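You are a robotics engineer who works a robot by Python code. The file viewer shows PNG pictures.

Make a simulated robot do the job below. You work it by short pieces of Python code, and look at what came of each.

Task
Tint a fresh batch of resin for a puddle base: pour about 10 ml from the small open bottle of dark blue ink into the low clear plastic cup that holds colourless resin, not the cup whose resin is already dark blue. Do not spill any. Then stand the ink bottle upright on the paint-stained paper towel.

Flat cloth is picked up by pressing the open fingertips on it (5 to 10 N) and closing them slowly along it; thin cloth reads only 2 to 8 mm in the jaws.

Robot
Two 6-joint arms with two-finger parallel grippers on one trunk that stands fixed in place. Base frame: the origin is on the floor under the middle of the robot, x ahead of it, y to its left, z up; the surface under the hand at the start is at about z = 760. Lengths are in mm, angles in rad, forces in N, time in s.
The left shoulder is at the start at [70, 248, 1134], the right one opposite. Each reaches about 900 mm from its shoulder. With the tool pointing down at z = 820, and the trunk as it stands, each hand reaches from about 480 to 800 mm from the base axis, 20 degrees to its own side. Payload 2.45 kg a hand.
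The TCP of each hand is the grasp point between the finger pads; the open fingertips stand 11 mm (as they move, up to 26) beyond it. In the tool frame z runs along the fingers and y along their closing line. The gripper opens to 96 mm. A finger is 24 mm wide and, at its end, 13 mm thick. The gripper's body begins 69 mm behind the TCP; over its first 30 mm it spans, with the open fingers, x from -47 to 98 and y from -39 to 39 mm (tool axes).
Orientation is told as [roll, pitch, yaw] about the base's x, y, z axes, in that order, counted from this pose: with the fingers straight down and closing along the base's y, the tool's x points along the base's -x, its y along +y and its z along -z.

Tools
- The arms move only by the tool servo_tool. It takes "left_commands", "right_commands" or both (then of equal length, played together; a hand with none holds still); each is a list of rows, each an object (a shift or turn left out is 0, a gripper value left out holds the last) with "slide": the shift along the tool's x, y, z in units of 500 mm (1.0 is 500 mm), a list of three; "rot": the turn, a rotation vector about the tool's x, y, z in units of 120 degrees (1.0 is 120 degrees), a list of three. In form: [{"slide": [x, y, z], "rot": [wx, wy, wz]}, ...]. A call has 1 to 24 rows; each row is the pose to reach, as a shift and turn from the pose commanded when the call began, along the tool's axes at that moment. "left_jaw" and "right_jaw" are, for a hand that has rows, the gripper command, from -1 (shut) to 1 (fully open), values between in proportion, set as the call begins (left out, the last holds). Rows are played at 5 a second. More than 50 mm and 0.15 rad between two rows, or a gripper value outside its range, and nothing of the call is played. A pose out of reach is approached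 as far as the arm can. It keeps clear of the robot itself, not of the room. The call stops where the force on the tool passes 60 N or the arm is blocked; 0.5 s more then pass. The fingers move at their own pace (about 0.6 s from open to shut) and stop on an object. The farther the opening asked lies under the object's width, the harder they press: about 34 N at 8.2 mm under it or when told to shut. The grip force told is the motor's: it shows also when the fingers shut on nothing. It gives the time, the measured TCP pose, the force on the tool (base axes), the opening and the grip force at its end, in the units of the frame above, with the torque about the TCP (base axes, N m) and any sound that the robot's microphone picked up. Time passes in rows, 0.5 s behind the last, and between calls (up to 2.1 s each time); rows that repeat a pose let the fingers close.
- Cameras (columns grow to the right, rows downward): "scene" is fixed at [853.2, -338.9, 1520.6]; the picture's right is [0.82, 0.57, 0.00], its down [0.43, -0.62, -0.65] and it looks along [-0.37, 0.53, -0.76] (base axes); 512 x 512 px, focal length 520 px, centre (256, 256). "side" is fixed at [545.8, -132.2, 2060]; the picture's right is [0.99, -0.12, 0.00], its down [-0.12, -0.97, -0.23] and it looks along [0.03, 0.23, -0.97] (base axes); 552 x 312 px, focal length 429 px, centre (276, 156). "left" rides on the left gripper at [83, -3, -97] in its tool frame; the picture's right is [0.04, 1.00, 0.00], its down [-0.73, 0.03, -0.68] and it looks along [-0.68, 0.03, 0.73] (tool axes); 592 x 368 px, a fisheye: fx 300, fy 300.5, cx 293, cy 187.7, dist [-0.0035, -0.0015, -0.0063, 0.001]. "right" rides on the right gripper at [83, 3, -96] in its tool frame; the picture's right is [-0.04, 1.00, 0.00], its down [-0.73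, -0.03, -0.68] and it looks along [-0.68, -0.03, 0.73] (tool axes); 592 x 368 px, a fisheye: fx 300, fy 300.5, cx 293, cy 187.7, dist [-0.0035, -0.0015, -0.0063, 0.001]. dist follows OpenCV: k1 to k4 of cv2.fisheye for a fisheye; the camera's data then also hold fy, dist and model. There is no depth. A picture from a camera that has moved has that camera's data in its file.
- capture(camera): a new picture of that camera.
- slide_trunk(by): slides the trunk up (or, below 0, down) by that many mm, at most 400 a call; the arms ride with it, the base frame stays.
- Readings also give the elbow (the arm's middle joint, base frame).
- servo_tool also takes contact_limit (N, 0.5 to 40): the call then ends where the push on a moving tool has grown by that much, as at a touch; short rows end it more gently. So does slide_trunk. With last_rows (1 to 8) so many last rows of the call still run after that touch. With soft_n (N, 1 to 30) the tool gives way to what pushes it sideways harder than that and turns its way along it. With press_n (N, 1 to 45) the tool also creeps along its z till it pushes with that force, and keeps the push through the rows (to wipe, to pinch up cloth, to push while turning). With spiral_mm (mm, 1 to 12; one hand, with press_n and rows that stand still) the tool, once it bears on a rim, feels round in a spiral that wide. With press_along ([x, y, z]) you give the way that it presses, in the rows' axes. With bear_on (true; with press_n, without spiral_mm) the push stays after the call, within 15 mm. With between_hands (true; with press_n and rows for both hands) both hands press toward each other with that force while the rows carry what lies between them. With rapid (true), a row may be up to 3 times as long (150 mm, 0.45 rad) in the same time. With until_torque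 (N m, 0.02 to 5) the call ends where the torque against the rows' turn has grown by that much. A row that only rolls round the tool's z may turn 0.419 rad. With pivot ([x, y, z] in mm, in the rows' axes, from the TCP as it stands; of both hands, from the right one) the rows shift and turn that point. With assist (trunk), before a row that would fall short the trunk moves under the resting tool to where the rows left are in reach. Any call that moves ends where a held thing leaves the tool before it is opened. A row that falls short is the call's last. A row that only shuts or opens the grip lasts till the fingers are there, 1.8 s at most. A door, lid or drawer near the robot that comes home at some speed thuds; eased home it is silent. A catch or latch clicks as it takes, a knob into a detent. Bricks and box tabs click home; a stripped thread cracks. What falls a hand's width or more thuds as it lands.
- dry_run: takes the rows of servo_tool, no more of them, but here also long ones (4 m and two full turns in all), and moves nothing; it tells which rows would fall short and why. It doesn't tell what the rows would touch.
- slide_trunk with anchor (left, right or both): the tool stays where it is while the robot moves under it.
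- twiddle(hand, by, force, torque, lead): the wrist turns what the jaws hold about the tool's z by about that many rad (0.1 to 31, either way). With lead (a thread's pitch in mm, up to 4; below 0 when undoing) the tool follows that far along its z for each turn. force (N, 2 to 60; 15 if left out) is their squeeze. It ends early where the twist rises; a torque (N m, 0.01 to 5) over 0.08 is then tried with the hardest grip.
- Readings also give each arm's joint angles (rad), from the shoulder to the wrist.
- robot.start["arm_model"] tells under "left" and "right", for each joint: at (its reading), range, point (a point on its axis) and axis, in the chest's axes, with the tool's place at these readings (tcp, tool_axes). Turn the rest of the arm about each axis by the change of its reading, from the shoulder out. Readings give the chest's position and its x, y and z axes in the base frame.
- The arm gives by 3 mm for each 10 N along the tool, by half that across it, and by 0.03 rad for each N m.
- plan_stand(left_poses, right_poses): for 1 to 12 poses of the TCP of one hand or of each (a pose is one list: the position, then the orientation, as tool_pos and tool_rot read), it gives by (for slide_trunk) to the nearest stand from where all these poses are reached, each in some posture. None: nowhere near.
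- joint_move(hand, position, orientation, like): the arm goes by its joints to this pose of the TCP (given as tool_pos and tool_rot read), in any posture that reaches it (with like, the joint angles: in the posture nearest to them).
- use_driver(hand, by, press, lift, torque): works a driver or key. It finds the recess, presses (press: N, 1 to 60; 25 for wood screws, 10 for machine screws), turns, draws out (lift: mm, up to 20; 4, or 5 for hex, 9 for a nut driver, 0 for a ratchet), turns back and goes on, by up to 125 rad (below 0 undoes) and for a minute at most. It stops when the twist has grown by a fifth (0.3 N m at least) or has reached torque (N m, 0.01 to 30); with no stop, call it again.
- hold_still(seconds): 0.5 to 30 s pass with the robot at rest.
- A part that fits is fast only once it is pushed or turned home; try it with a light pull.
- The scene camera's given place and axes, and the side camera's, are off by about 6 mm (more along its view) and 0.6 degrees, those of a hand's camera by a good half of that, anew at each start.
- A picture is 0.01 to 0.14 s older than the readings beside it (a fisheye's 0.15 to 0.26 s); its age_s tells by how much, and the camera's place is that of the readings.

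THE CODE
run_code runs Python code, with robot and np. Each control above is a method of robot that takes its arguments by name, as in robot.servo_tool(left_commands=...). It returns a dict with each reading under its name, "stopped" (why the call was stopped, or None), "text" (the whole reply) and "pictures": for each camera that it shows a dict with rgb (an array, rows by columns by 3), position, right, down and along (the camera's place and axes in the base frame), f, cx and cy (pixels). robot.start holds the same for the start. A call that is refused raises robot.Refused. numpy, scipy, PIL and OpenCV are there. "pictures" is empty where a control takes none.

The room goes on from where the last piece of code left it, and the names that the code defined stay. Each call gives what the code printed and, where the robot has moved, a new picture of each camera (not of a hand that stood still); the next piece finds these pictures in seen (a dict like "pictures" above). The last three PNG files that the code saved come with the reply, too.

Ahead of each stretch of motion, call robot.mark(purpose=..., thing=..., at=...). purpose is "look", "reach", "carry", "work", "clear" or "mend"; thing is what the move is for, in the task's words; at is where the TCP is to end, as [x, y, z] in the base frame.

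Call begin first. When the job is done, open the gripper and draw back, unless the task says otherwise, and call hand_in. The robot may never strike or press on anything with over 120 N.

Request:
begin()

```text
The code runs in /workdir/runs/start0.
time_s: 0.0
left_tool_pos: [571.1, 353.6, 1135.8]
left_tool_rot: [-0.001, 0.0, 0.0]
left_wrist_force: [-0.1, 0.3, -0.2]
left_wrist_torque: [-0.02, 0.0, -0.02]
left_opening: 96.0
left_finger_force: 0.0
left_joint angles: [2.655, 0.244, 0.0, 1.492, -0.236, -1.157, -0.021]
left_elbow: [268.9, 341.8, 1441.1]
right_tool_pos: [650.0, -79.1, 1006.0]
right_tool_rot: [-0.002, 0.003, 0.0]
right_wrist_force: [0.0, 0.2, 0.0]
right_wrist_torque: [-0.02, -0.02, -0.02]
right_opening: 95.8
right_finger_force: 0.0
right_joint angles: [2.269, -0.33, 0.0, 1.187, 0.239, -1.065, 0.14]
right_elbow: [365.2, -127.9, 1337.0]
trunk travel left (down, up): [-619.0, 221.0]
chest position: [5.1, 1.6, 1135.2]
chest axes: [[1.0, -0.0002, -0.0042], [0.0002, 1.0, -0.0012], [0.0042, 0.0012, 1.0]]
at 0 s; pictures: scene, right, left, side
```

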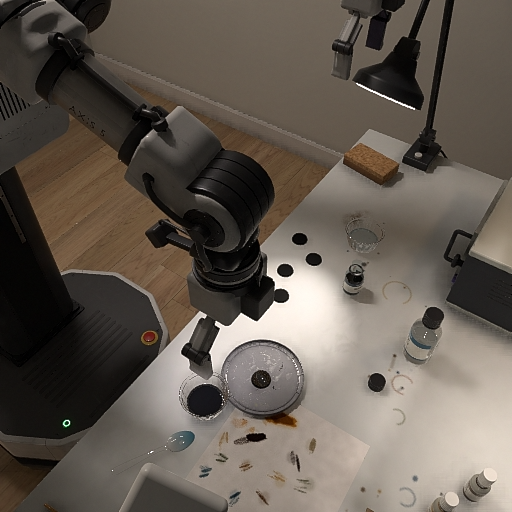

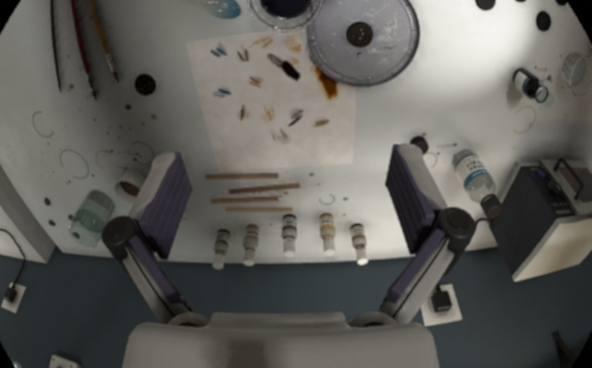

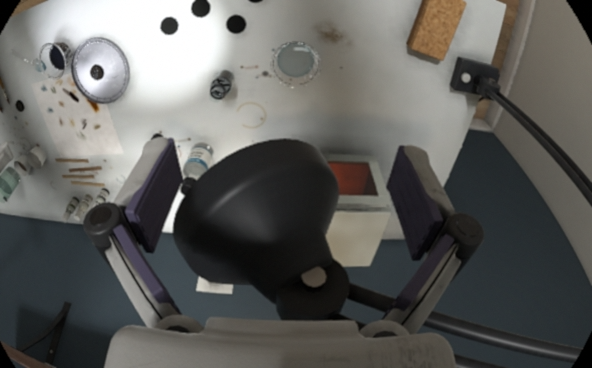

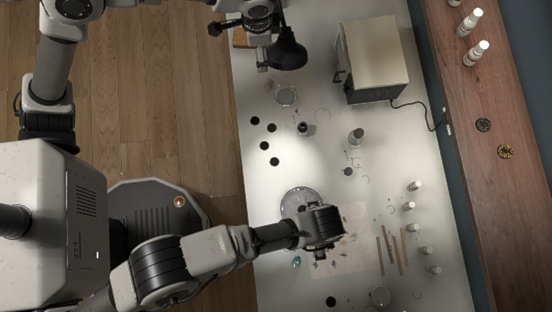

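```python
from PIL import Image
import cv2, json
S=robot.start
print(S.keys())
for k,p in S['pictures'].items():
    print(k,{a:b for a,b in p.items() if a!='rgb'})
print(S['arm_model'])
def crop(p,box,sc,name):
    im=Image.fromarray(p['rgb'] if isinstance(p,dict) else p).crop(box)
    im=im.resize((im.width*sc,im.height*sc),Image.BICUBIC); im.save(name)
P=S['pictures']
crop(P['scene'],(320,200,420,310),9,'a.png')
crop(P['left'],(190,20,340,120),7,'b.png')
crop(P['side'],(250,60,350,160),9,'c.png')
```

```text
dict_keys(['stopped', 'text', 'time_s', 'left_tool_pos', 'left_tool_rot', 'left_wrist_force', 'left_wrist_torque', 'left_opening', 'left_finger_force', 'left_joint angles', 'left_elbow', 'right_tool_pos', 'right_tool_rot', 'right_wrist_force', 'right_wrist_torque', 'right_opening', 'right_finger_force', 'right_joint angles', 'right_elbow', 'trunk travel left (down, up)', 'chest position', 'chest axes', 'pictures', 'arm_model'])
scene {'position': array([ 853.2, -338.9, 1520.6]), 'right': array([0.8207, 0.5714, 0.    ]), 'down': array([ 0.4335, -0.6226, -0.6515]), 'along': array([-0.3722,  0.5346, -0.7587]), 'f': 520.1, 'cx': 256.0, 'cy': 256.0, 'age_s': 0.115}
right {'position': array([ 565.4,  -74.2, 1100.9]), 'right': array([ 4.010e-02,  9.992e-01, -2.000e-04]), 'down': array([ 0.7339, -0.0293,  0.6786]), 'along': array([ 0.678 , -0.0273, -0.7345]), 'f': 300.0, 'cx': 293.0, 'cy': 187.7, 'fy': 300.5, 'dist': array([-0.0035, -0.0015, -0.0063,  0.001 ]), 'model': 'fisheye', 'age_s': 0.218}
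left {'position': array([ 487.6,  349.8, 1231.4]), 'right': array([-4.000e-02,  9.992e-01,  1.000e-04]), 'down': array([0.7332, 0.0292, 0.6794]), 'along': array([ 0.6788,  0.0272, -0.7338]), 'f': 300.0, 'cx': 293.0, 'cy': 187.7, 'fy': 300.5, 'dist': array([-0.0035, -0.0015, -0.0063,  0.001 ]), 'model': 'fisheye', 'age_s': 0.253}
side {'position': array([ 545.8, -132.2, 2060. ]), 'right': array([ 0.9928, -0.1197,  0.    ]), 'down': array([-0.1163, -0.9651, -0.2346]), 'along': array([ 0.0281,  0.2329, -0.9721]), 'f': 428.6, 'cx': 276.0, 'cy': 156.0, 'age_s': 0.103}
{'left': {'at': [2.65499, 0.24382, 0.0, 1.49278, -0.23475, -1.15646, -0.02112], 'range': [[-1.15192, 2.96706], [-0.40143, 2.56563], [0.0, 0.0], [0.03491, 2.51327], [-2.86234, 2.86234], [-2.00713, 2.00713], [-3.00197, 3.00197]], 'point': [[65.2, 174.6, 0.7], [65.2, 246.9, 0.8], [115.9, 274.0, 97.8], [261.8, 337.3, 309.6], [365.0, 346.6, 297.9], [559.3, 350.7, 214.3], [559.8, 350.7, 159.3]], 'axis': [[0.0, -1.0, -0.0012], [-0.8859, -0.0006, 0.4638], [0.0, 0.0, 0.0], [-0.112, 0.9707, -0.2128], [-0.9183, -0.0193, 0.3954], [0.0206, -0.9998, -0.0009], [-0.0078, -0.001, 1.0]], 'slides': [False, False, False, False, False, False, False], 'tcp': [561.0, 350.9, 7.7], 'tool_axes': [[-1.0, 0.0005, -0.0078], [0.0005, 1.0, 0.0011], [0.0078, 0.001, -1.0]]}, 'right': {'at': [2.26963, -0.32952, 0.0, 1.18717, 0.23946, -1.06448, 0.1391], 'range': [[-1.15192, 2.96706], [-0.40143, 2.56563], [0.0, 0.0], [0.03491, 2.51327], [-2.86234, 2.86234], [-2.00713, 2.00713], [-3.00197, 3.00197]], 'point': [[65.2, -177.3, 0.3], [65.2, -249.6, 0.2], [146.6, -213.2, 69.2], [356.5, -128.3, 206.6], [456.4, -106.9, 185.4], [640.4, -81.1, 84.2], [640.8, -81.1, 29.2]], 'axis': [[0.0, -1.0, -0.0012], [0.6465, 0.0009, -0.7629], [0.0, 0.0, 0.0], [-0.2468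, 0.9465, -0.208], [0.8697, 0.1217, -0.4783], [0.1384, -0.9904, -0.0003], [0.0075, 0.0014, -1.0]], 'slides': [False, False, False, False, False, False, False], 'tcp': [642.0, -80.9, -122.4], 'tool_axes': [[-1.0, 0.0003, -0.0075], [0.0003, 1.0, 0.0014], [0.0075, 0.0014, -1.0]]}}
at 0 s; pictures: a.png, b.png, c.png
```

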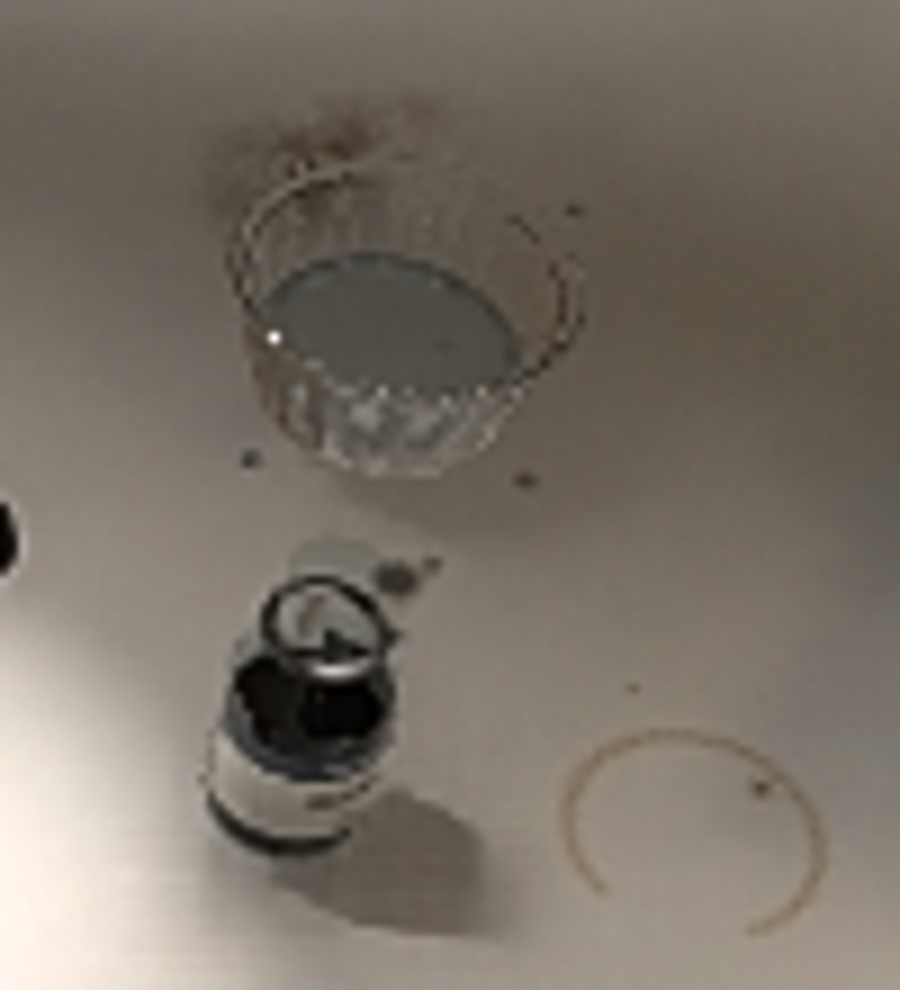

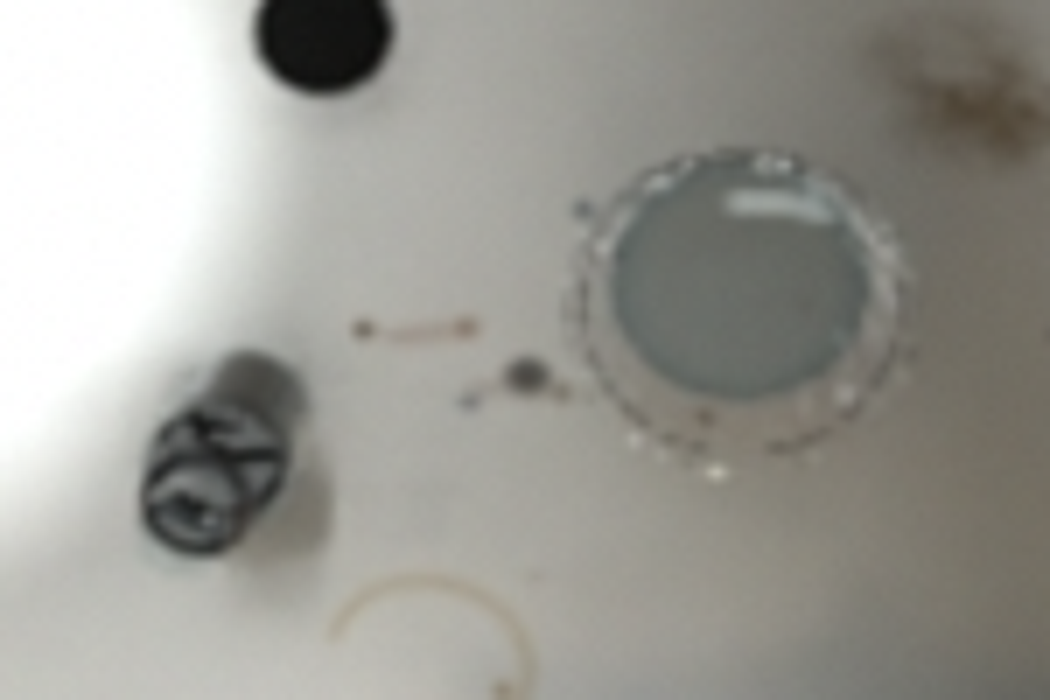

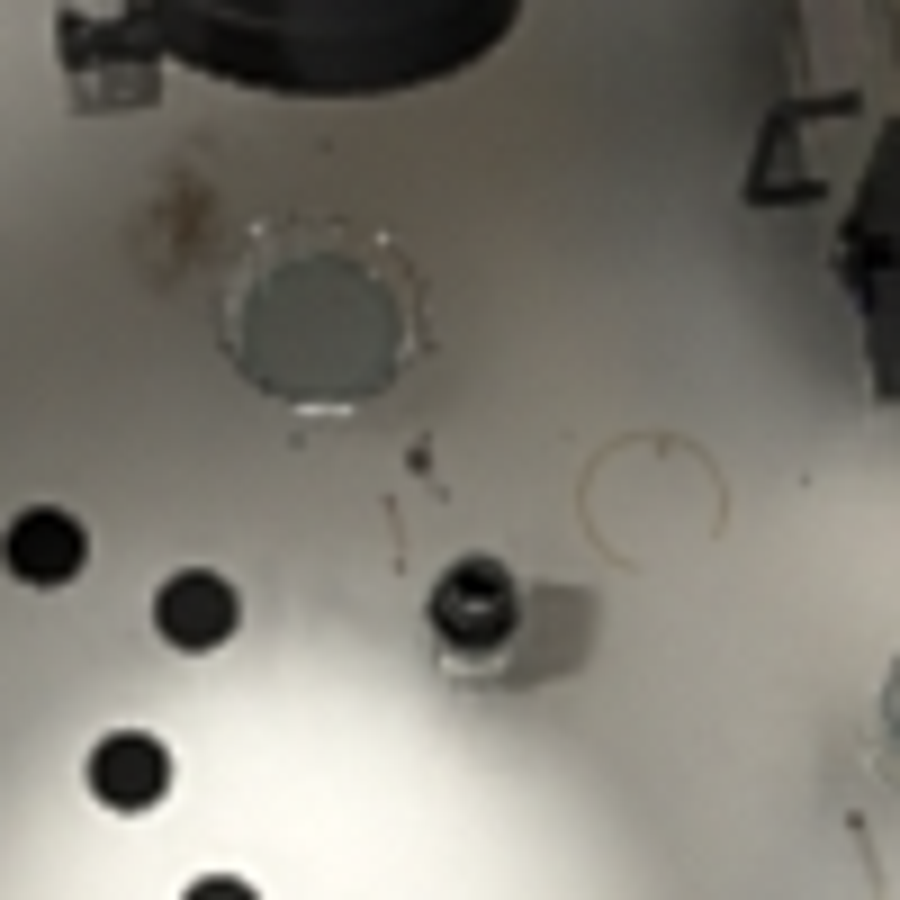

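```python
from scipy.spatial.transform import Rotation as Rot
from scipy.optimize import least_squares
np.set_printoptions(precision=2,suppress=True,linewidth=160)
def ray(p,u,v):
    if p.get('model')=='fisheye':
        x=(u-p['cx'])/p['f']; y=(v-p['cy'])/p['fy']; td=np.hypot(x,y); th=td; k=p['dist']
        for _ in range(20):
            th=td/(1+k[0]*th**2+k[1]*th**4+k[2]*th**6+k[3]*th**8)
        s=np.sin(th)/max(td,1e-9); d=np.array([x*s,y*s,np.cos(th)])
    else:
        d=np.array([(u-p['cx'])/p['f'],(v-p['cy'])/p['f'],1.0])
    d=d[0]*p['right']+d[1]*p['down']+d[2]*p['along']
    return np.array(p['position'],float),d/np.linalg.norm(d)
def proj(p,X):
    X=np.atleast_2d(X)-p['position']
    x=X@p['right'];y=X@p['down'];z=X@p['along']
    if p.get('model')=='fisheye':
        r=np.hypot(x,y); th=np.arctan2(r,z); k=p['dist']
        td=th*(1+k[0]*th**2+k[1]*th**4+k[2]*th**6+k[3]*th**8)
        return np.stack([p['cx']+p['f']*td*x/np.maximum(r,1e-9),p['cy']+p['fy']*td*y/np.maximum(r,1e-9)],-1)
    return np.stack([p['cx']+p['f']*x/z,p['cy']+p['f']*y/z],-1)
def onz(p,u,v,z):
    o,d=ray(p,u,v); return o+d*(z-o[2])/d[2]
def tri(obs):
    A=np.zeros((3,3));b=np.zeros(3);rs=[]
    for p,u,v in obs:
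        o,d=ray(p,u,v);M=np.eye(3)-np.outer(d,d);A+=M;b+=M@o;rs.append((o,M))
    X=np.linalg.solve(A,b)
    return X,np.array([np.linalg.norm(M@(X-o)) for o,M in rs])
sc,sd,L,R=P['scene'],P['side'],P['left'],P['right']
print('mouth',tri([(sc,320+325/9,200+625/9),(L,190+193/7,20+508/7),(sd,250+476/9,60+585/9)]))
print('resin',tri([(sc,320+390/9,200+345/9),(L,190+742/7,20+285/7),(sd,250+322/9,60+330/9)]))
print('rim',tri([(sc,320+405/9,200+278/9),(L,190+738/7,20+305/7),(sd,250+322/9,60+310/9)]))
print('spot',tri([(sc,320+397/9,200+578/9),(L,190+525/7,20+374/7),(sd,250+418/9,60+459/9)]))
print('disc',tri([(sc,314,259.5),(L,236,24),(sd,250+196/9,60+609/9),(R,544,21)]))
crop(P['scene'],(0,0,512,512),2,'a.png')
crop(P['right'],(0,0,592,368),2,'b.png')
crop(P['side'],(200,0,552,312),3,'c.png')
```

```text
mouth (array([673.25, 243.34, 816.5 ]), array([10.72,  5.24,  8.44]))
resin (array([636.44, 360.21, 768.52]), array([10.78,  5.99,  7.15]))
rim (array([635.49, 359.69, 789.25]), array([9.67, 4.75, 7.12]))
spot (array([664.89, 311.01, 757.43]), array([10.66,  5.31,  8.05]))
disc (array([581.34, 265.37, 759.14]), array([11.42,  2.94,  7.17,  4.47]))
at 0 s; pictures: a.png, b.png, c.png
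```

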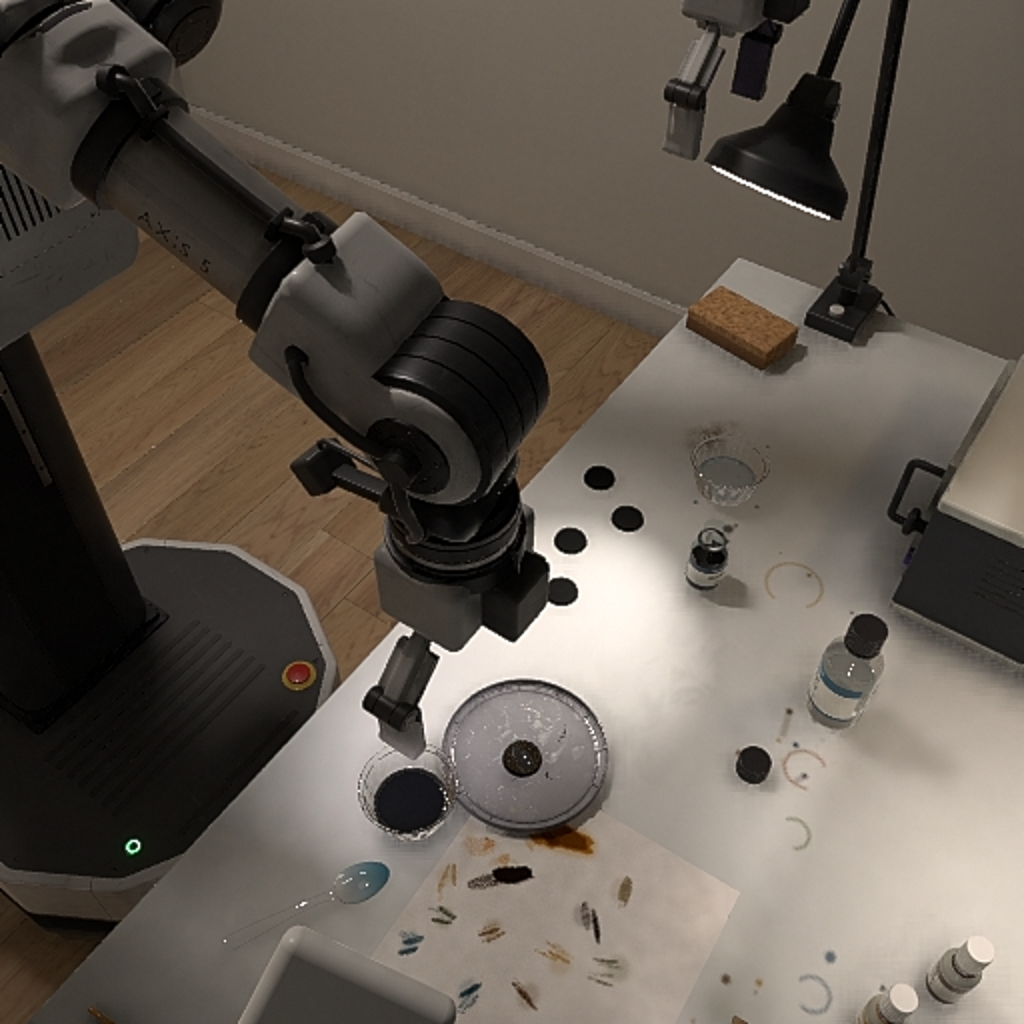

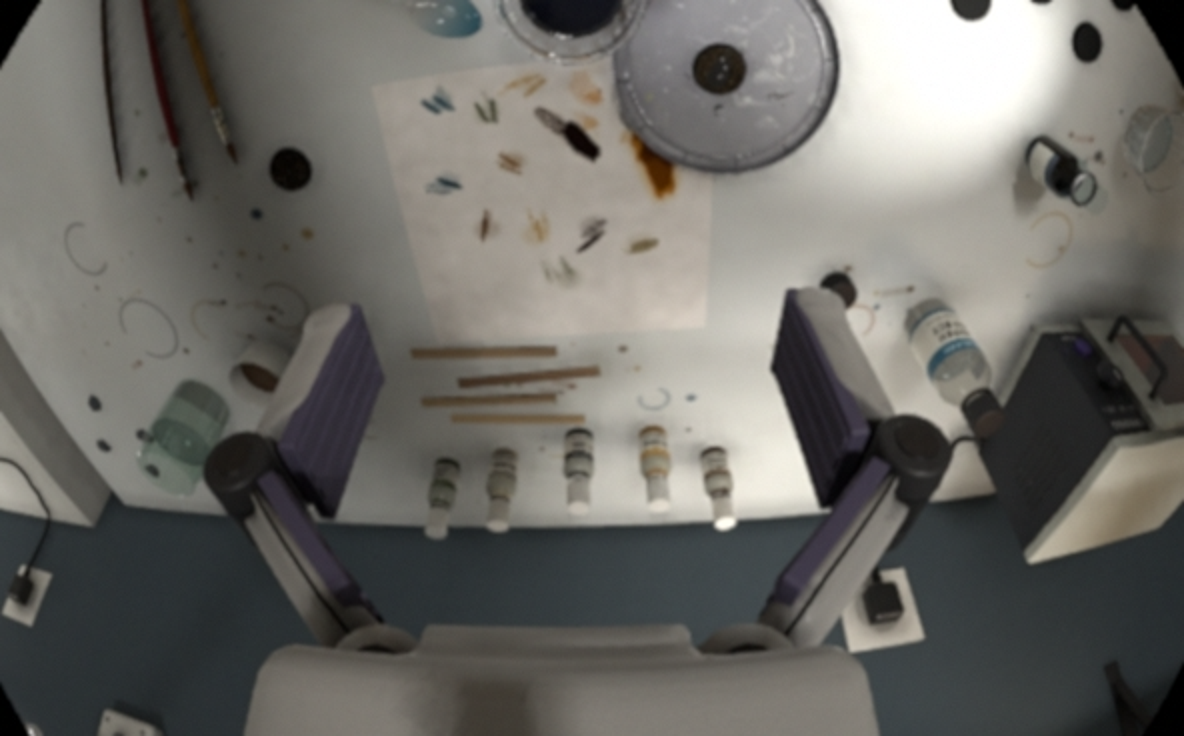

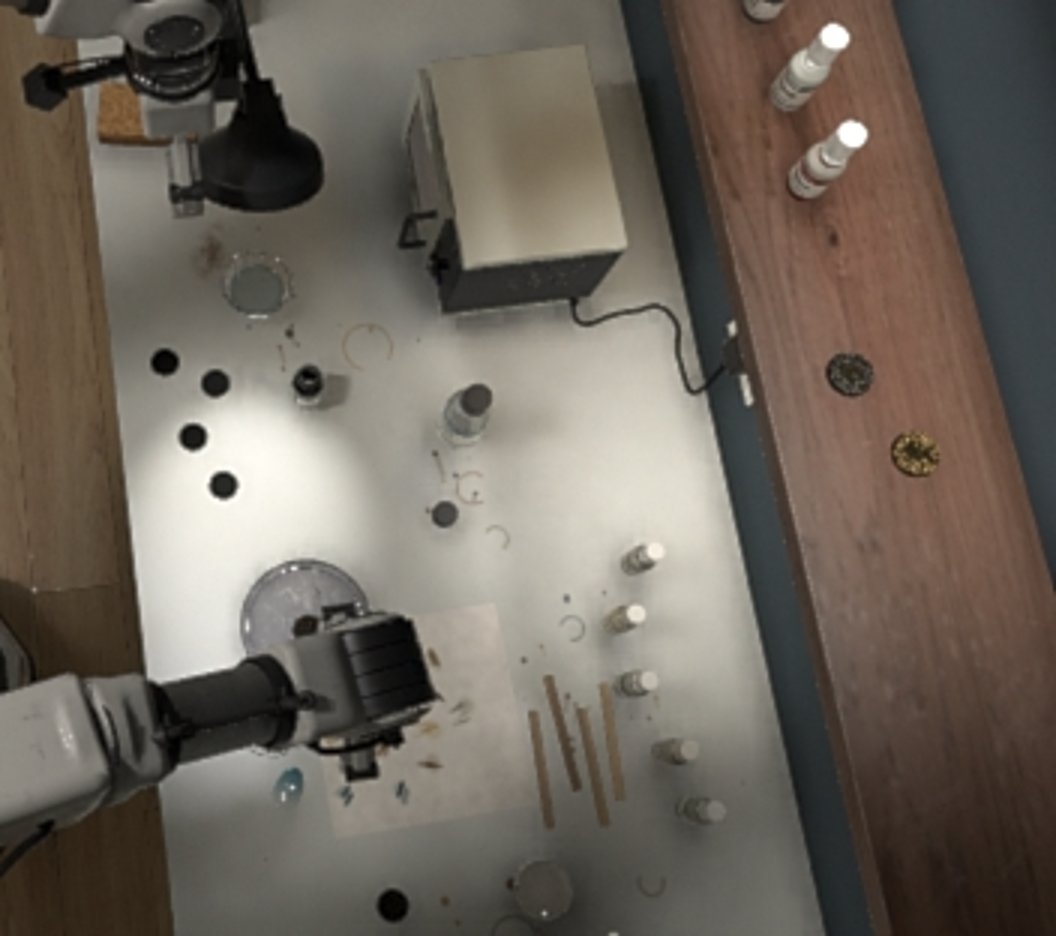

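```python
def avg(cam,n=6):
    ps=[robot.capture(camera=cam)['pictures'][cam] for _ in range(n)]
    p=dict(ps[-1]); p['f32']=np.mean([q['rgb'].astype(np.float32) for q in ps],0); p['rgb']=np.clip(p['f32']+.5,0,255).astype(np.uint8); return p
A0={c:avg(c) for c in ['scene','side','left','right']}
from PIL import ImageDraw
def gcrop(p,box,sc,name=None,step=10,gamma=1.0,pts=None,lines=None):
    a=p['f32'] if 'f32' in p else p['rgb'].astype(np.float32)
    a=255*(a/255)**gamma
    a=a[box[1]:box[3],box[0]:box[2]]
    a=cv2.resize(a,None,fx=sc,fy=sc,interpolation=cv2.INTER_CUBIC)
    im=Image.fromarray(np.clip(a,0,255).astype(np.uint8)); d=ImageDraw.Draw(im)
    if step:
        for u in range((box[0]//step+1)*step,box[2],step):
            x=(u-box[0])*sc; d.line([(x,0),(x,8)],fill=(255,255,0)); d.text((x+2,8),str(u),fill=(255,255,0))
        for v in range((box[1]//step+1)*step,box[3],step):
            y=(v-box[1])*sc; d.line([(0,y),(8,y)],fill=(255,255,0)); d.text((10,y-5),str(v),fill=(255,255,0))
    if pts is not None:
        for u,v in pts:
            x=(u-box[0])*sc;y=(v-box[1])*sc; d.ellipse([x-1.5,y-1.5,x+1.5,y+1.5],fill=(255,0,0))
    if name: im.save(name)
    return im
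gcrop(A0['left'],(0,0,592,368),2,'a.png',50)
gcrop(A0['right'],(495,40,592,125),10,'b.png',gamma=0.7)
gcrop(A0['scene'],(335,250,375,300),20,'c.png',5,gamma=0.7)
for c in A0: print(c,A0[c]['position'])
```

```text
scene [ 853.2 -338.9 1520.6]
side [ 545.8 -132.2 2060. ]
left [ 487.6  349.8 1231.4]
right [ 565.4  -74.2 1100.9]
at 0 s; pictures: a.png, b.png, c.png
```

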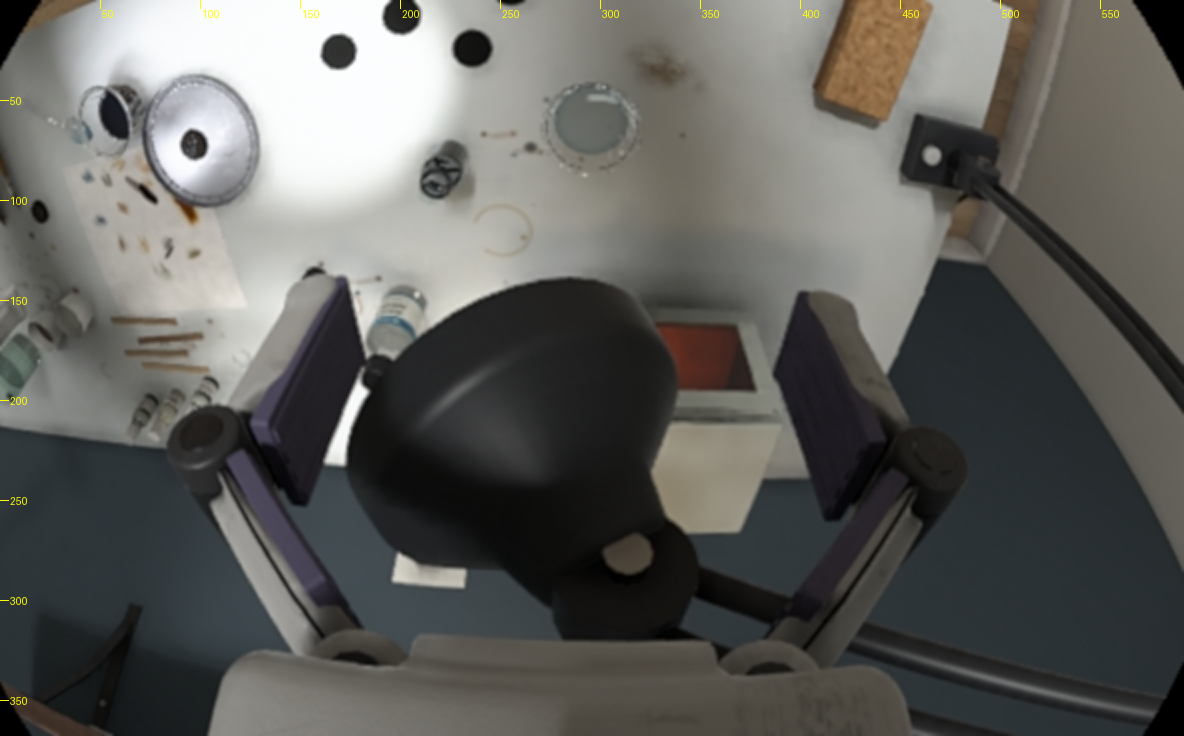

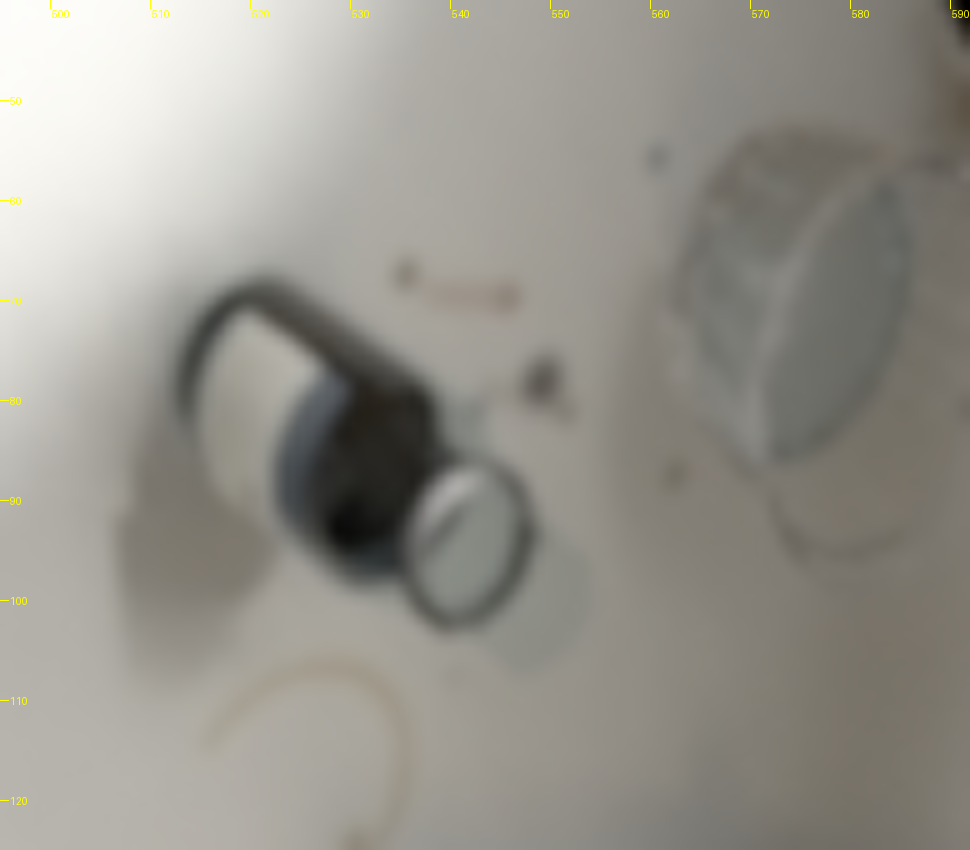

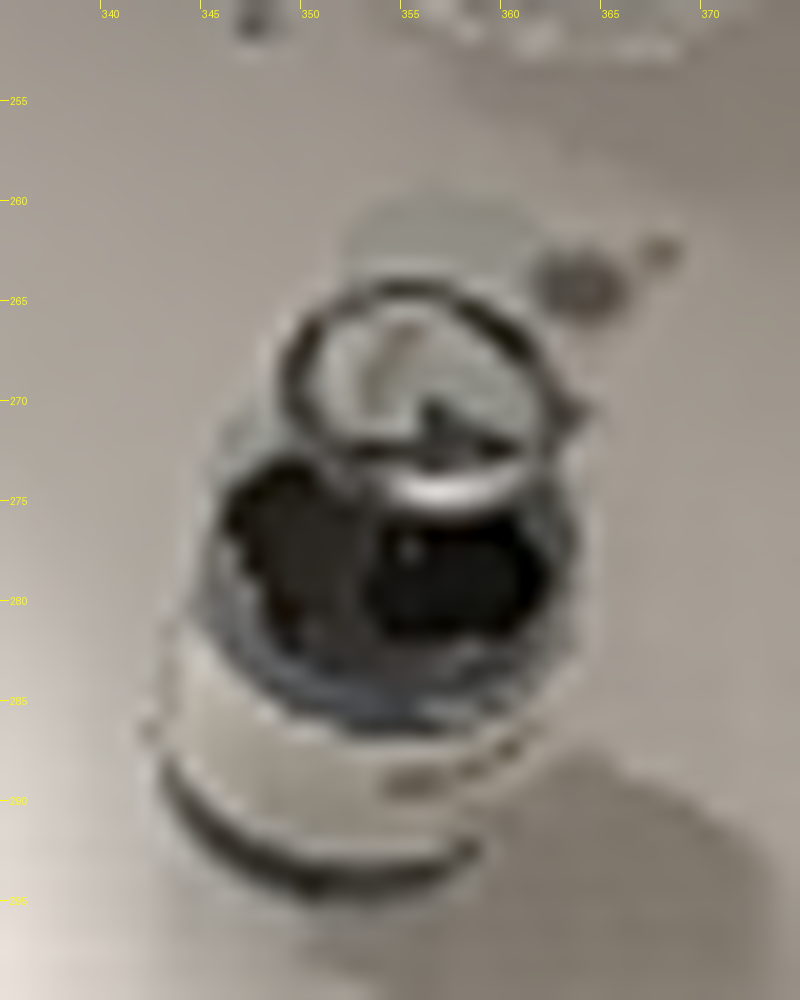

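```python
def blob(p,u,v,r,dark=True):
    g=p['f32'].mean(2) if 'f32' in p else p['rgb'].mean(2)
    for _ in range(4):
        yy,xx=np.mgrid[0:g.shape[0],0:g.shape[1]]; xx=xx+.5;yy=yy+.5
        d=np.hypot(xx-u,yy-v); m=d<=r; ring=(d>r)&(d<=r+1.5)
        bg=np.median(g[ring]); w=(bg-g[m]) if dark else (g[m]-bg)
        mx=w.max(); w=np.clip((w-0.35*mx)/(0.35*mx),0,1)
        u=(w*xx[m]).sum()/w.sum(); v=(w*yy[m]).sum()/w.sum()
    return u,v
feat={
 'd1':dict(scene=(299.5,239,11),side=(255,120.7,7)),
 'd2':dict(scene=(314,259.5,11),side=(271.8,127.7,7),left=(236,24,13),right=(544,21,13)),
 'd3':dict(scene=(285,270,11),side=(264.3,145.6,7)),
 'd4':dict(side=(274.5,161.7,7),left=(169,26,12)),
 'spot':dict(scene=(364,264.4,3),side=(296.4,111,2),left=(265,73.4,3.5),right=(549,78,3)),
 'sp2':dict(scene=(347.7,251,2),side=(283,109,1.6),right=(560.6,55.7,2)),
 'sp3':dict(side=(294.5,123,1.6),left=(241.8,67,2),right=(535.6,67.3,2)),
 'olive':dict(scene=(312.5,445,9),left=(96.5,127,5),right=(322,122.5,10)),
 'blue':dict(scene=(415,478,5),side=(389,199.5,2.5),right=(345.5,199,3.5)),
 'brown':dict(scene=(362.5,489.5,4),side=(374.7,220,2),right=(311.5,174.5,4)),
 'base':dict(side=(331,301.7,7),left=(20,106,8),right=(145.5,84.5,14)),
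 'base2':dict(scene=(261,379,13),left=(97,72,10),right=(359.5,34.5,17)),
}
obs=[]
for n,f in feat.items():
    for c,(u,v,r) in f.items():
        uu,vv=blob(A0[c],u,v,r); obs.append((n,c,uu,vv)); 
        if np.hypot(uu-u,vv-v)>1: print('moved',n,c,u,v,uu,vv)
for n,f in {'btn':dict(scene=(418,155,5),left=(466,77.5,7))}.items():
    for c,(u,v,r) in f.items():
        obs.append((n,c,*blob(A0[c],u,v,r,False)))
obs+= [('tc1','scene',369.7,445.7),('tc1','side',365,201),('tc1','left',123,153.5),('tc1','right',352.5,163.5),
       ('tc2','side',311.5,279),('tc2','right',186.5,43.5),('tc2','left',32,85),
       ('ring','scene',356,269.7),('ring','right',541.6,94.4),('ring','left',217.6,92.5),
       ('pb1','scene',490,475.5),('pb1','right',362.5,261),('pb1','side',418.5,184)]
flat=['spot','sp2','sp3','olive','blue','brown','tc1','tc2']
def adj(p,x):
    q=dict(p); Rm=Rot.from_rotvec(x[3:6]).as_matrix()
    q['position']=p['position']+x[:3]
    for k in ['right','down','along']: q[k]=Rm@p[k]
    return q
cams=['scene','side','left','right']; names=sorted({o[0] for o in obs})
X0=np.array([tri([(A0[c],u,v) for n,c,u,v in obs if n==nm])[0] for nm in names])
def res(x):
    C={c:adj(A0[c],x[6*i:6*i+6]) for i,c in enumerate(cams)}
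    X=x[25:].reshape(-1,3); r=[]
    for n,c,u,v in obs: r+=list((proj(C[c],X[names.index(n)])[0]-[u,v])/0.4)
    for i,c in enumerate(cams):
        s=1 if i<2 else 0.55
        r+=list(x[6*i:6*i+3]/(5*s))+list(x[6*i+3:6*i+6]/(0.008*s))
    for n in flat: r.append((X[names.index(n),2]-x[24])/0.5)
    r.append((x[24]-760)/4)
    return np.array(r)
sol=least_squares(res,np.r_[np.zeros(24),760,X0.ravel()],loss='soft_l1',x_scale='jac')
x=sol.x
C0={c:adj(A0[c],x[6*i:6*i+6]) for i,c in enumerate(cams)}
for i,c in enumerate(cams): print(c,x[6*i:6*i+3],np.degrees(x[6*i+3:6*i+6]))
print('table',x[24])
XF=dict(zip(names,x[25:].reshape(-1,3)))
for n in names: print(n,XF[n],[ (c,np.round(proj(C0[c],XF[n])[0]-[u,v],1).tolist()) for m,c,u,v in obs if m==n])
```

```text
scene [2.45 0.27 1.16] [ 0.64 -0.45 -0.2 ]
side [ 1.43 -1.08 -1.87] [-0.13 -0.02 -0.18]
left [ 0.45  0.84 -1.89] [0.03 0.09 0.1 ]
right [-1.82 -0.58  2.69] [-0.03 -0.04  0.02]
table 759.6201557118449
base [ 690.44 -273.96  760.2 ] [('side', [0.0, -0.0]), ('left', [0.0, 0.0]), ('right', [-0.0, -0.0])]
base2 [645.61  -2.74 763.11] [('scene', [0.0, 0.1]), ('left', [-0.0, 0.1]), ('right', [0.1, -0.1])]
blue [910.35  -2.88 759.53] [('scene', [-0.1, -0.0]), ('side', [-0.0, -0.0]), ('right', [-0.0, 0.2])]
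brown [856.25 -58.89 759.52] [('scene', [-0.0, -0.0]), ('side', [-0.2, 0.1]), ('right', [0.0, 0.2])]
btn [628.83 653.29 786.7 ] [('scene', [0.0, -0.0]), ('left', [-0.0, -0.0])]
d1 [534.34 296.98 760.85] [('scene', [-0.1, 0.0]), ('side', [0.1, -0.1])]
d2 [584.35 267.93 760.07] [('scene', [0.1, -0.1]), ('side', [0.0, -0.1]), ('left', [-0.0, 0.1]), ('right', [-0.0, -0.2])]
d3 [554.23 212.07 760.4 ] [('scene', [-0.0, 0.0]), ('side', [0.0, -0.0])]
d4 [579.39 157.13 758.86] [('side', [0.0, -0.0]), ('left', [-0.0, -0.0])]
olive [766.44 -45.34 759.62] [('scene', [-0.1, -0.1]), ('left', [0.1, 0.0]), ('right', [-0.1, 0.0])]
pb1 [982.96  23.67 833.75] [('scene', [0.1, -0.2]), ('right', [-0.2, -0.1]), ('side', [0.0, 0.1])]
ring [677.43 244.53 816.28] [('scene', [-0.1, 0.3]), ('right', [0.2, 0.3]), ('left', [0.0, -0.3])]
sp2 [627.62 325.84 759.65] [('scene', [0.1, -0.1]), ('side', [-0.0, -0.0]), ('right', [-0.2, -0.0])]
sp3 [657.8  274.72 759.62] [('side', [0.0, 0.1]), ('left', [0.0, 0.1]), ('right', [0.0, -0.0])]
spot [669.56 313.1  759.56] [('scene', [0.1, -0.1]), ('side', [-0.0, -0.1]), ('left', [-0.1, 0.1]), ('right', [0.0, -0.1])]
tc1 [836.21   1.88 759.92] [('scene', [-0.1, 0.3]), ('side', [-0.4, 0.0]), ('left', [1.0, -0.0]), ('right', [0.0, -0.0])]
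tc2 [ 644.79 -204.19  759.58] [('side', [0.4, 0.0]), ('right', [0.2, 0.0]), ('left', [-0.8, -0.3])]
at 0 s; pictures: none, as the robot has not moved
```

```python
def circ(c,r,n=40,ax=np.array([0,0,1.])):
    ax=ax/np.linalg.norm(ax); e1=np.cross(ax,[1,0.01,0.02]); e1/=np.linalg.norm(e1); e2=np.cross(ax,e1)
    t=np.linspace(0,2*np.pi,n,endpoint=False); return np.array(c)+r*(np.outer(np.cos(t),e1)+np.outer(np.sin(t),e2))
def hcat(ims,name):
    W=sum(i.width for i in ims);H=max(i.height for i in ims);o=Image.new('RGB',(W,H));x=0
    for i in ims:o.paste(i,(x,0));x+=i.width
    o.save(name)
bx,by=677.4,244.5
M=np.vstack([circ([bx,by,z],r) for z,r in [(760,17.5),(790,17.5),(816,12.5),(830,10.5)]])
boxes={'scene':((335,250,375,300),14),'right':((505,60,560,110),14),'left':((200,62,245,112),14)}
hcat([gcrop(C0[c],b,s,gamma=.7,pts=proj(C0[c],M)) for c,(b,s) in boxes.items()],'a.png')
print(tri([(C0['scene'],320+405/9,200+278/9),(C0['left'],190+738/7,20+305/7),(C0['side'],250+322/9,60+310/9)]))
M=np.vstack([circ([640,361,z],r) for z,r in [(760,27),(795,37)]])
boxes2={'scene':((338,208,392,260),10),'right':((550,45,592,105),10),'left':((265,35,327,95),10),'side':((268,78,304,114),14)}
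hcat([gcrop(C0[c],b,s,gamma=.7,pts=proj(C0[c],M)) for c,(b,s) in boxes2.items()],'b.png')
hcat([gcrop(C0[c],b,s,gamma=.7) for c,(b,s) in boxes2.items()],'c.png')
```

```text
(array([639.71, 361.11, 792.5 ]), array([1.16, 1.25, 0.76]))
at 0 s; pictures: a.png
```

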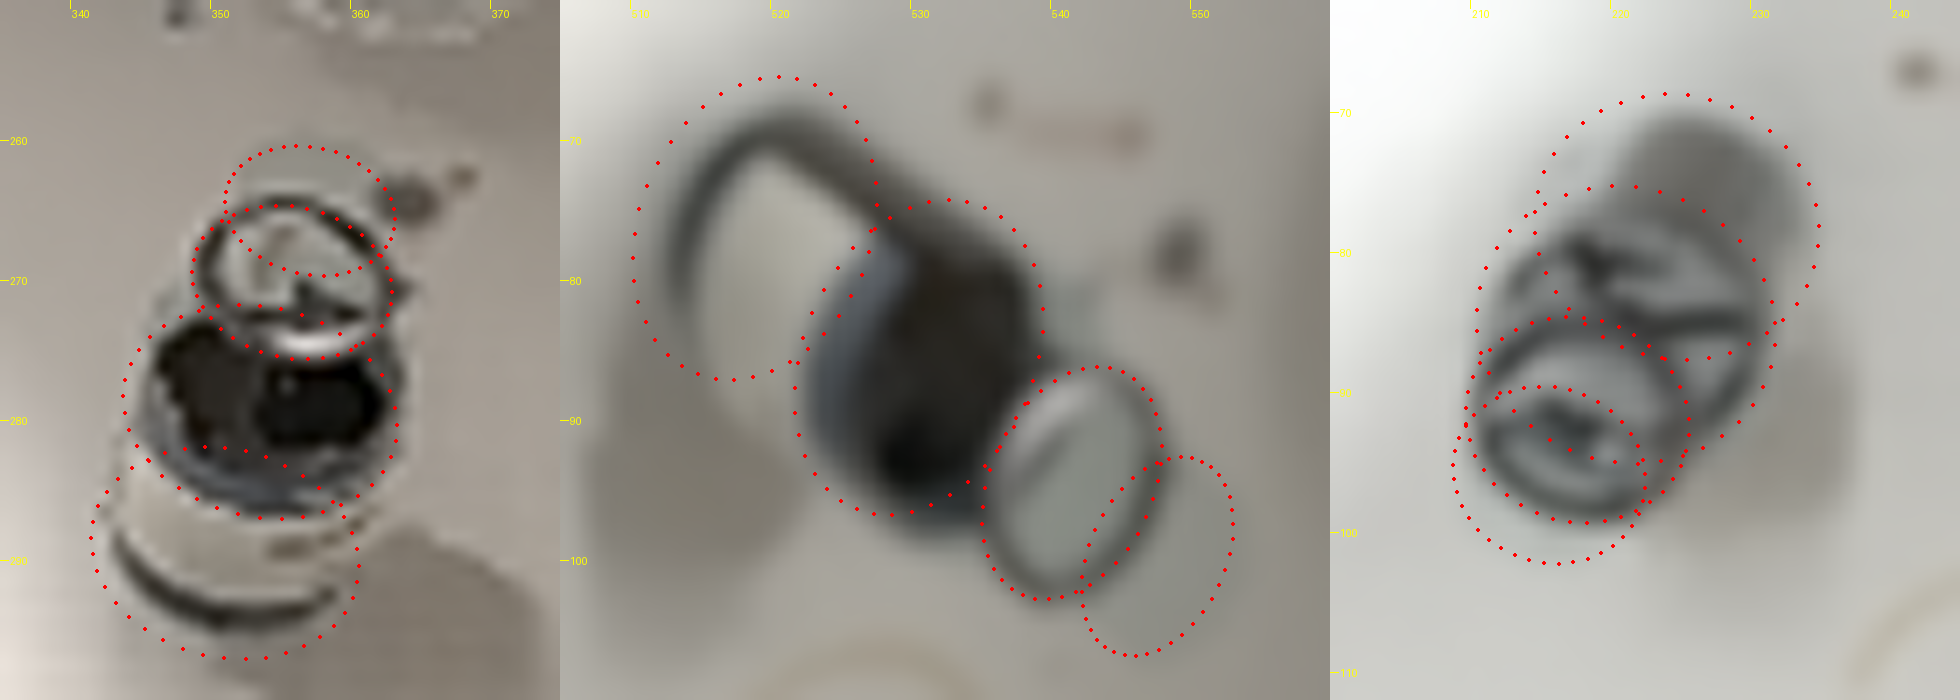

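View /workdir/runs/start0/b.png

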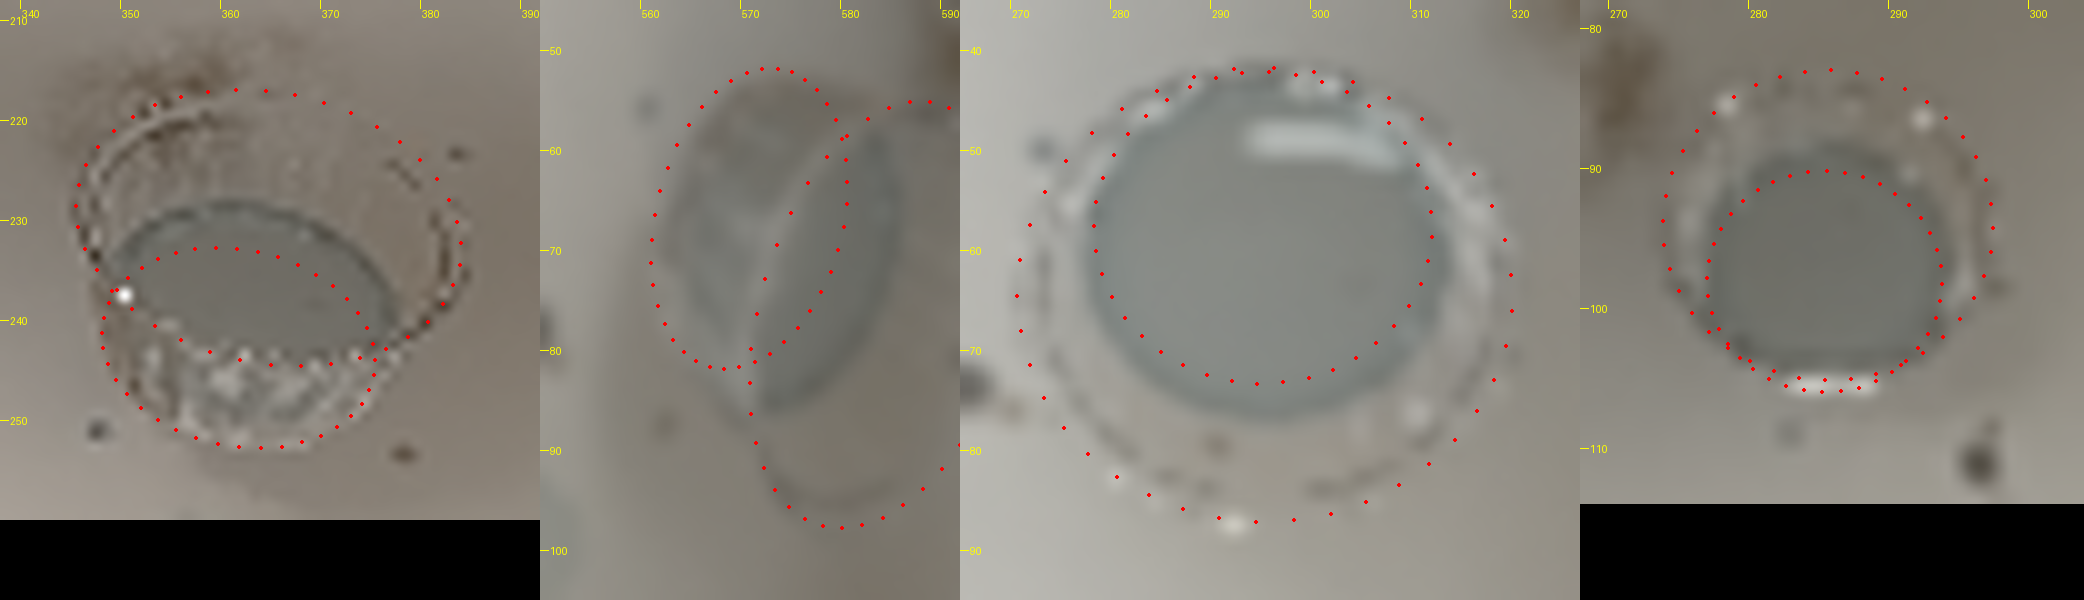

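View /workdir/runs/start0/c.png

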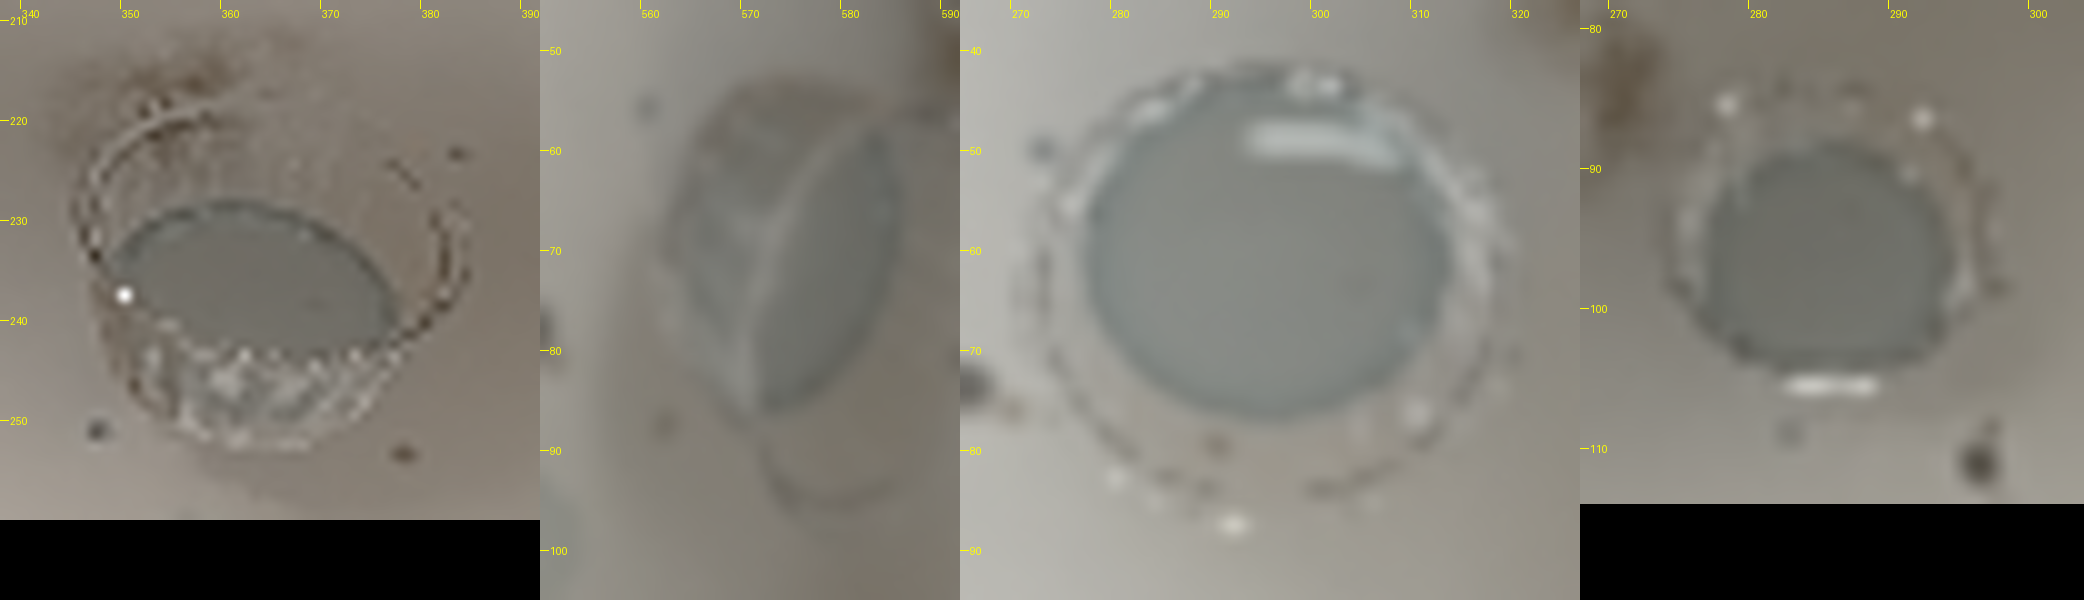

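```python
sc,sd,L,R=C0['scene'],C0['side'],C0['left'],C0['right']
R0=np.diag([-1.,1,-1])
def rotm(rpy): return Rot.from_euler('xyz',rpy).as_matrix()@R0
def rpy(M): return Rot.from_matrix(M@R0.T).as_euler('xyz')
def boxpts(x0,x1,y0,y1,z0,z1,n=8):
    o=[]
    for t in np.linspace(0,1,n):
        for a in (0,1):
            for b in (0,1):
                o+=[[x0+t*(x1-x0),(y0,y1)[a],(z0,z1)[b]],[(x0,x1)[a],y0+t*(y1-y0),(z0,z1)[b]],[(x0,x1)[a],(y0,y1)[b],z0+t*(z1-z0)]]
    return np.array(o)
G=np.vstack([boxpts(-47,98,-39,39,-99,-69,15),[[0,0,z] for z in range(-210,11,10)],[[83,0,-97]]])
W=np.array(S['right_tool_pos'])+G@rotm(S['right_tool_rot']).T
WL=np.array(S['left_tool_pos'])+G@rotm(S['left_tool_rot']).T
gcrop(sc,(110,100,310,390),4,'a.png',20,gamma=.6,pts=proj(sc,W))
hcat([gcrop(sc,(320,0,470,130),6,None,10,gamma=.6,pts=proj(sc,WL)),gcrop(sd,(195,0,320,85),8,None,10,gamma=.6,pts=proj(sd,WL))],'b2.png')
gcrop(sd,(200,170,380,290),6,'c.png',20,gamma=.6,pts=proj(sd,W))
```

```text
at 0 s; pictures: a.png, b2.png, c.png
```

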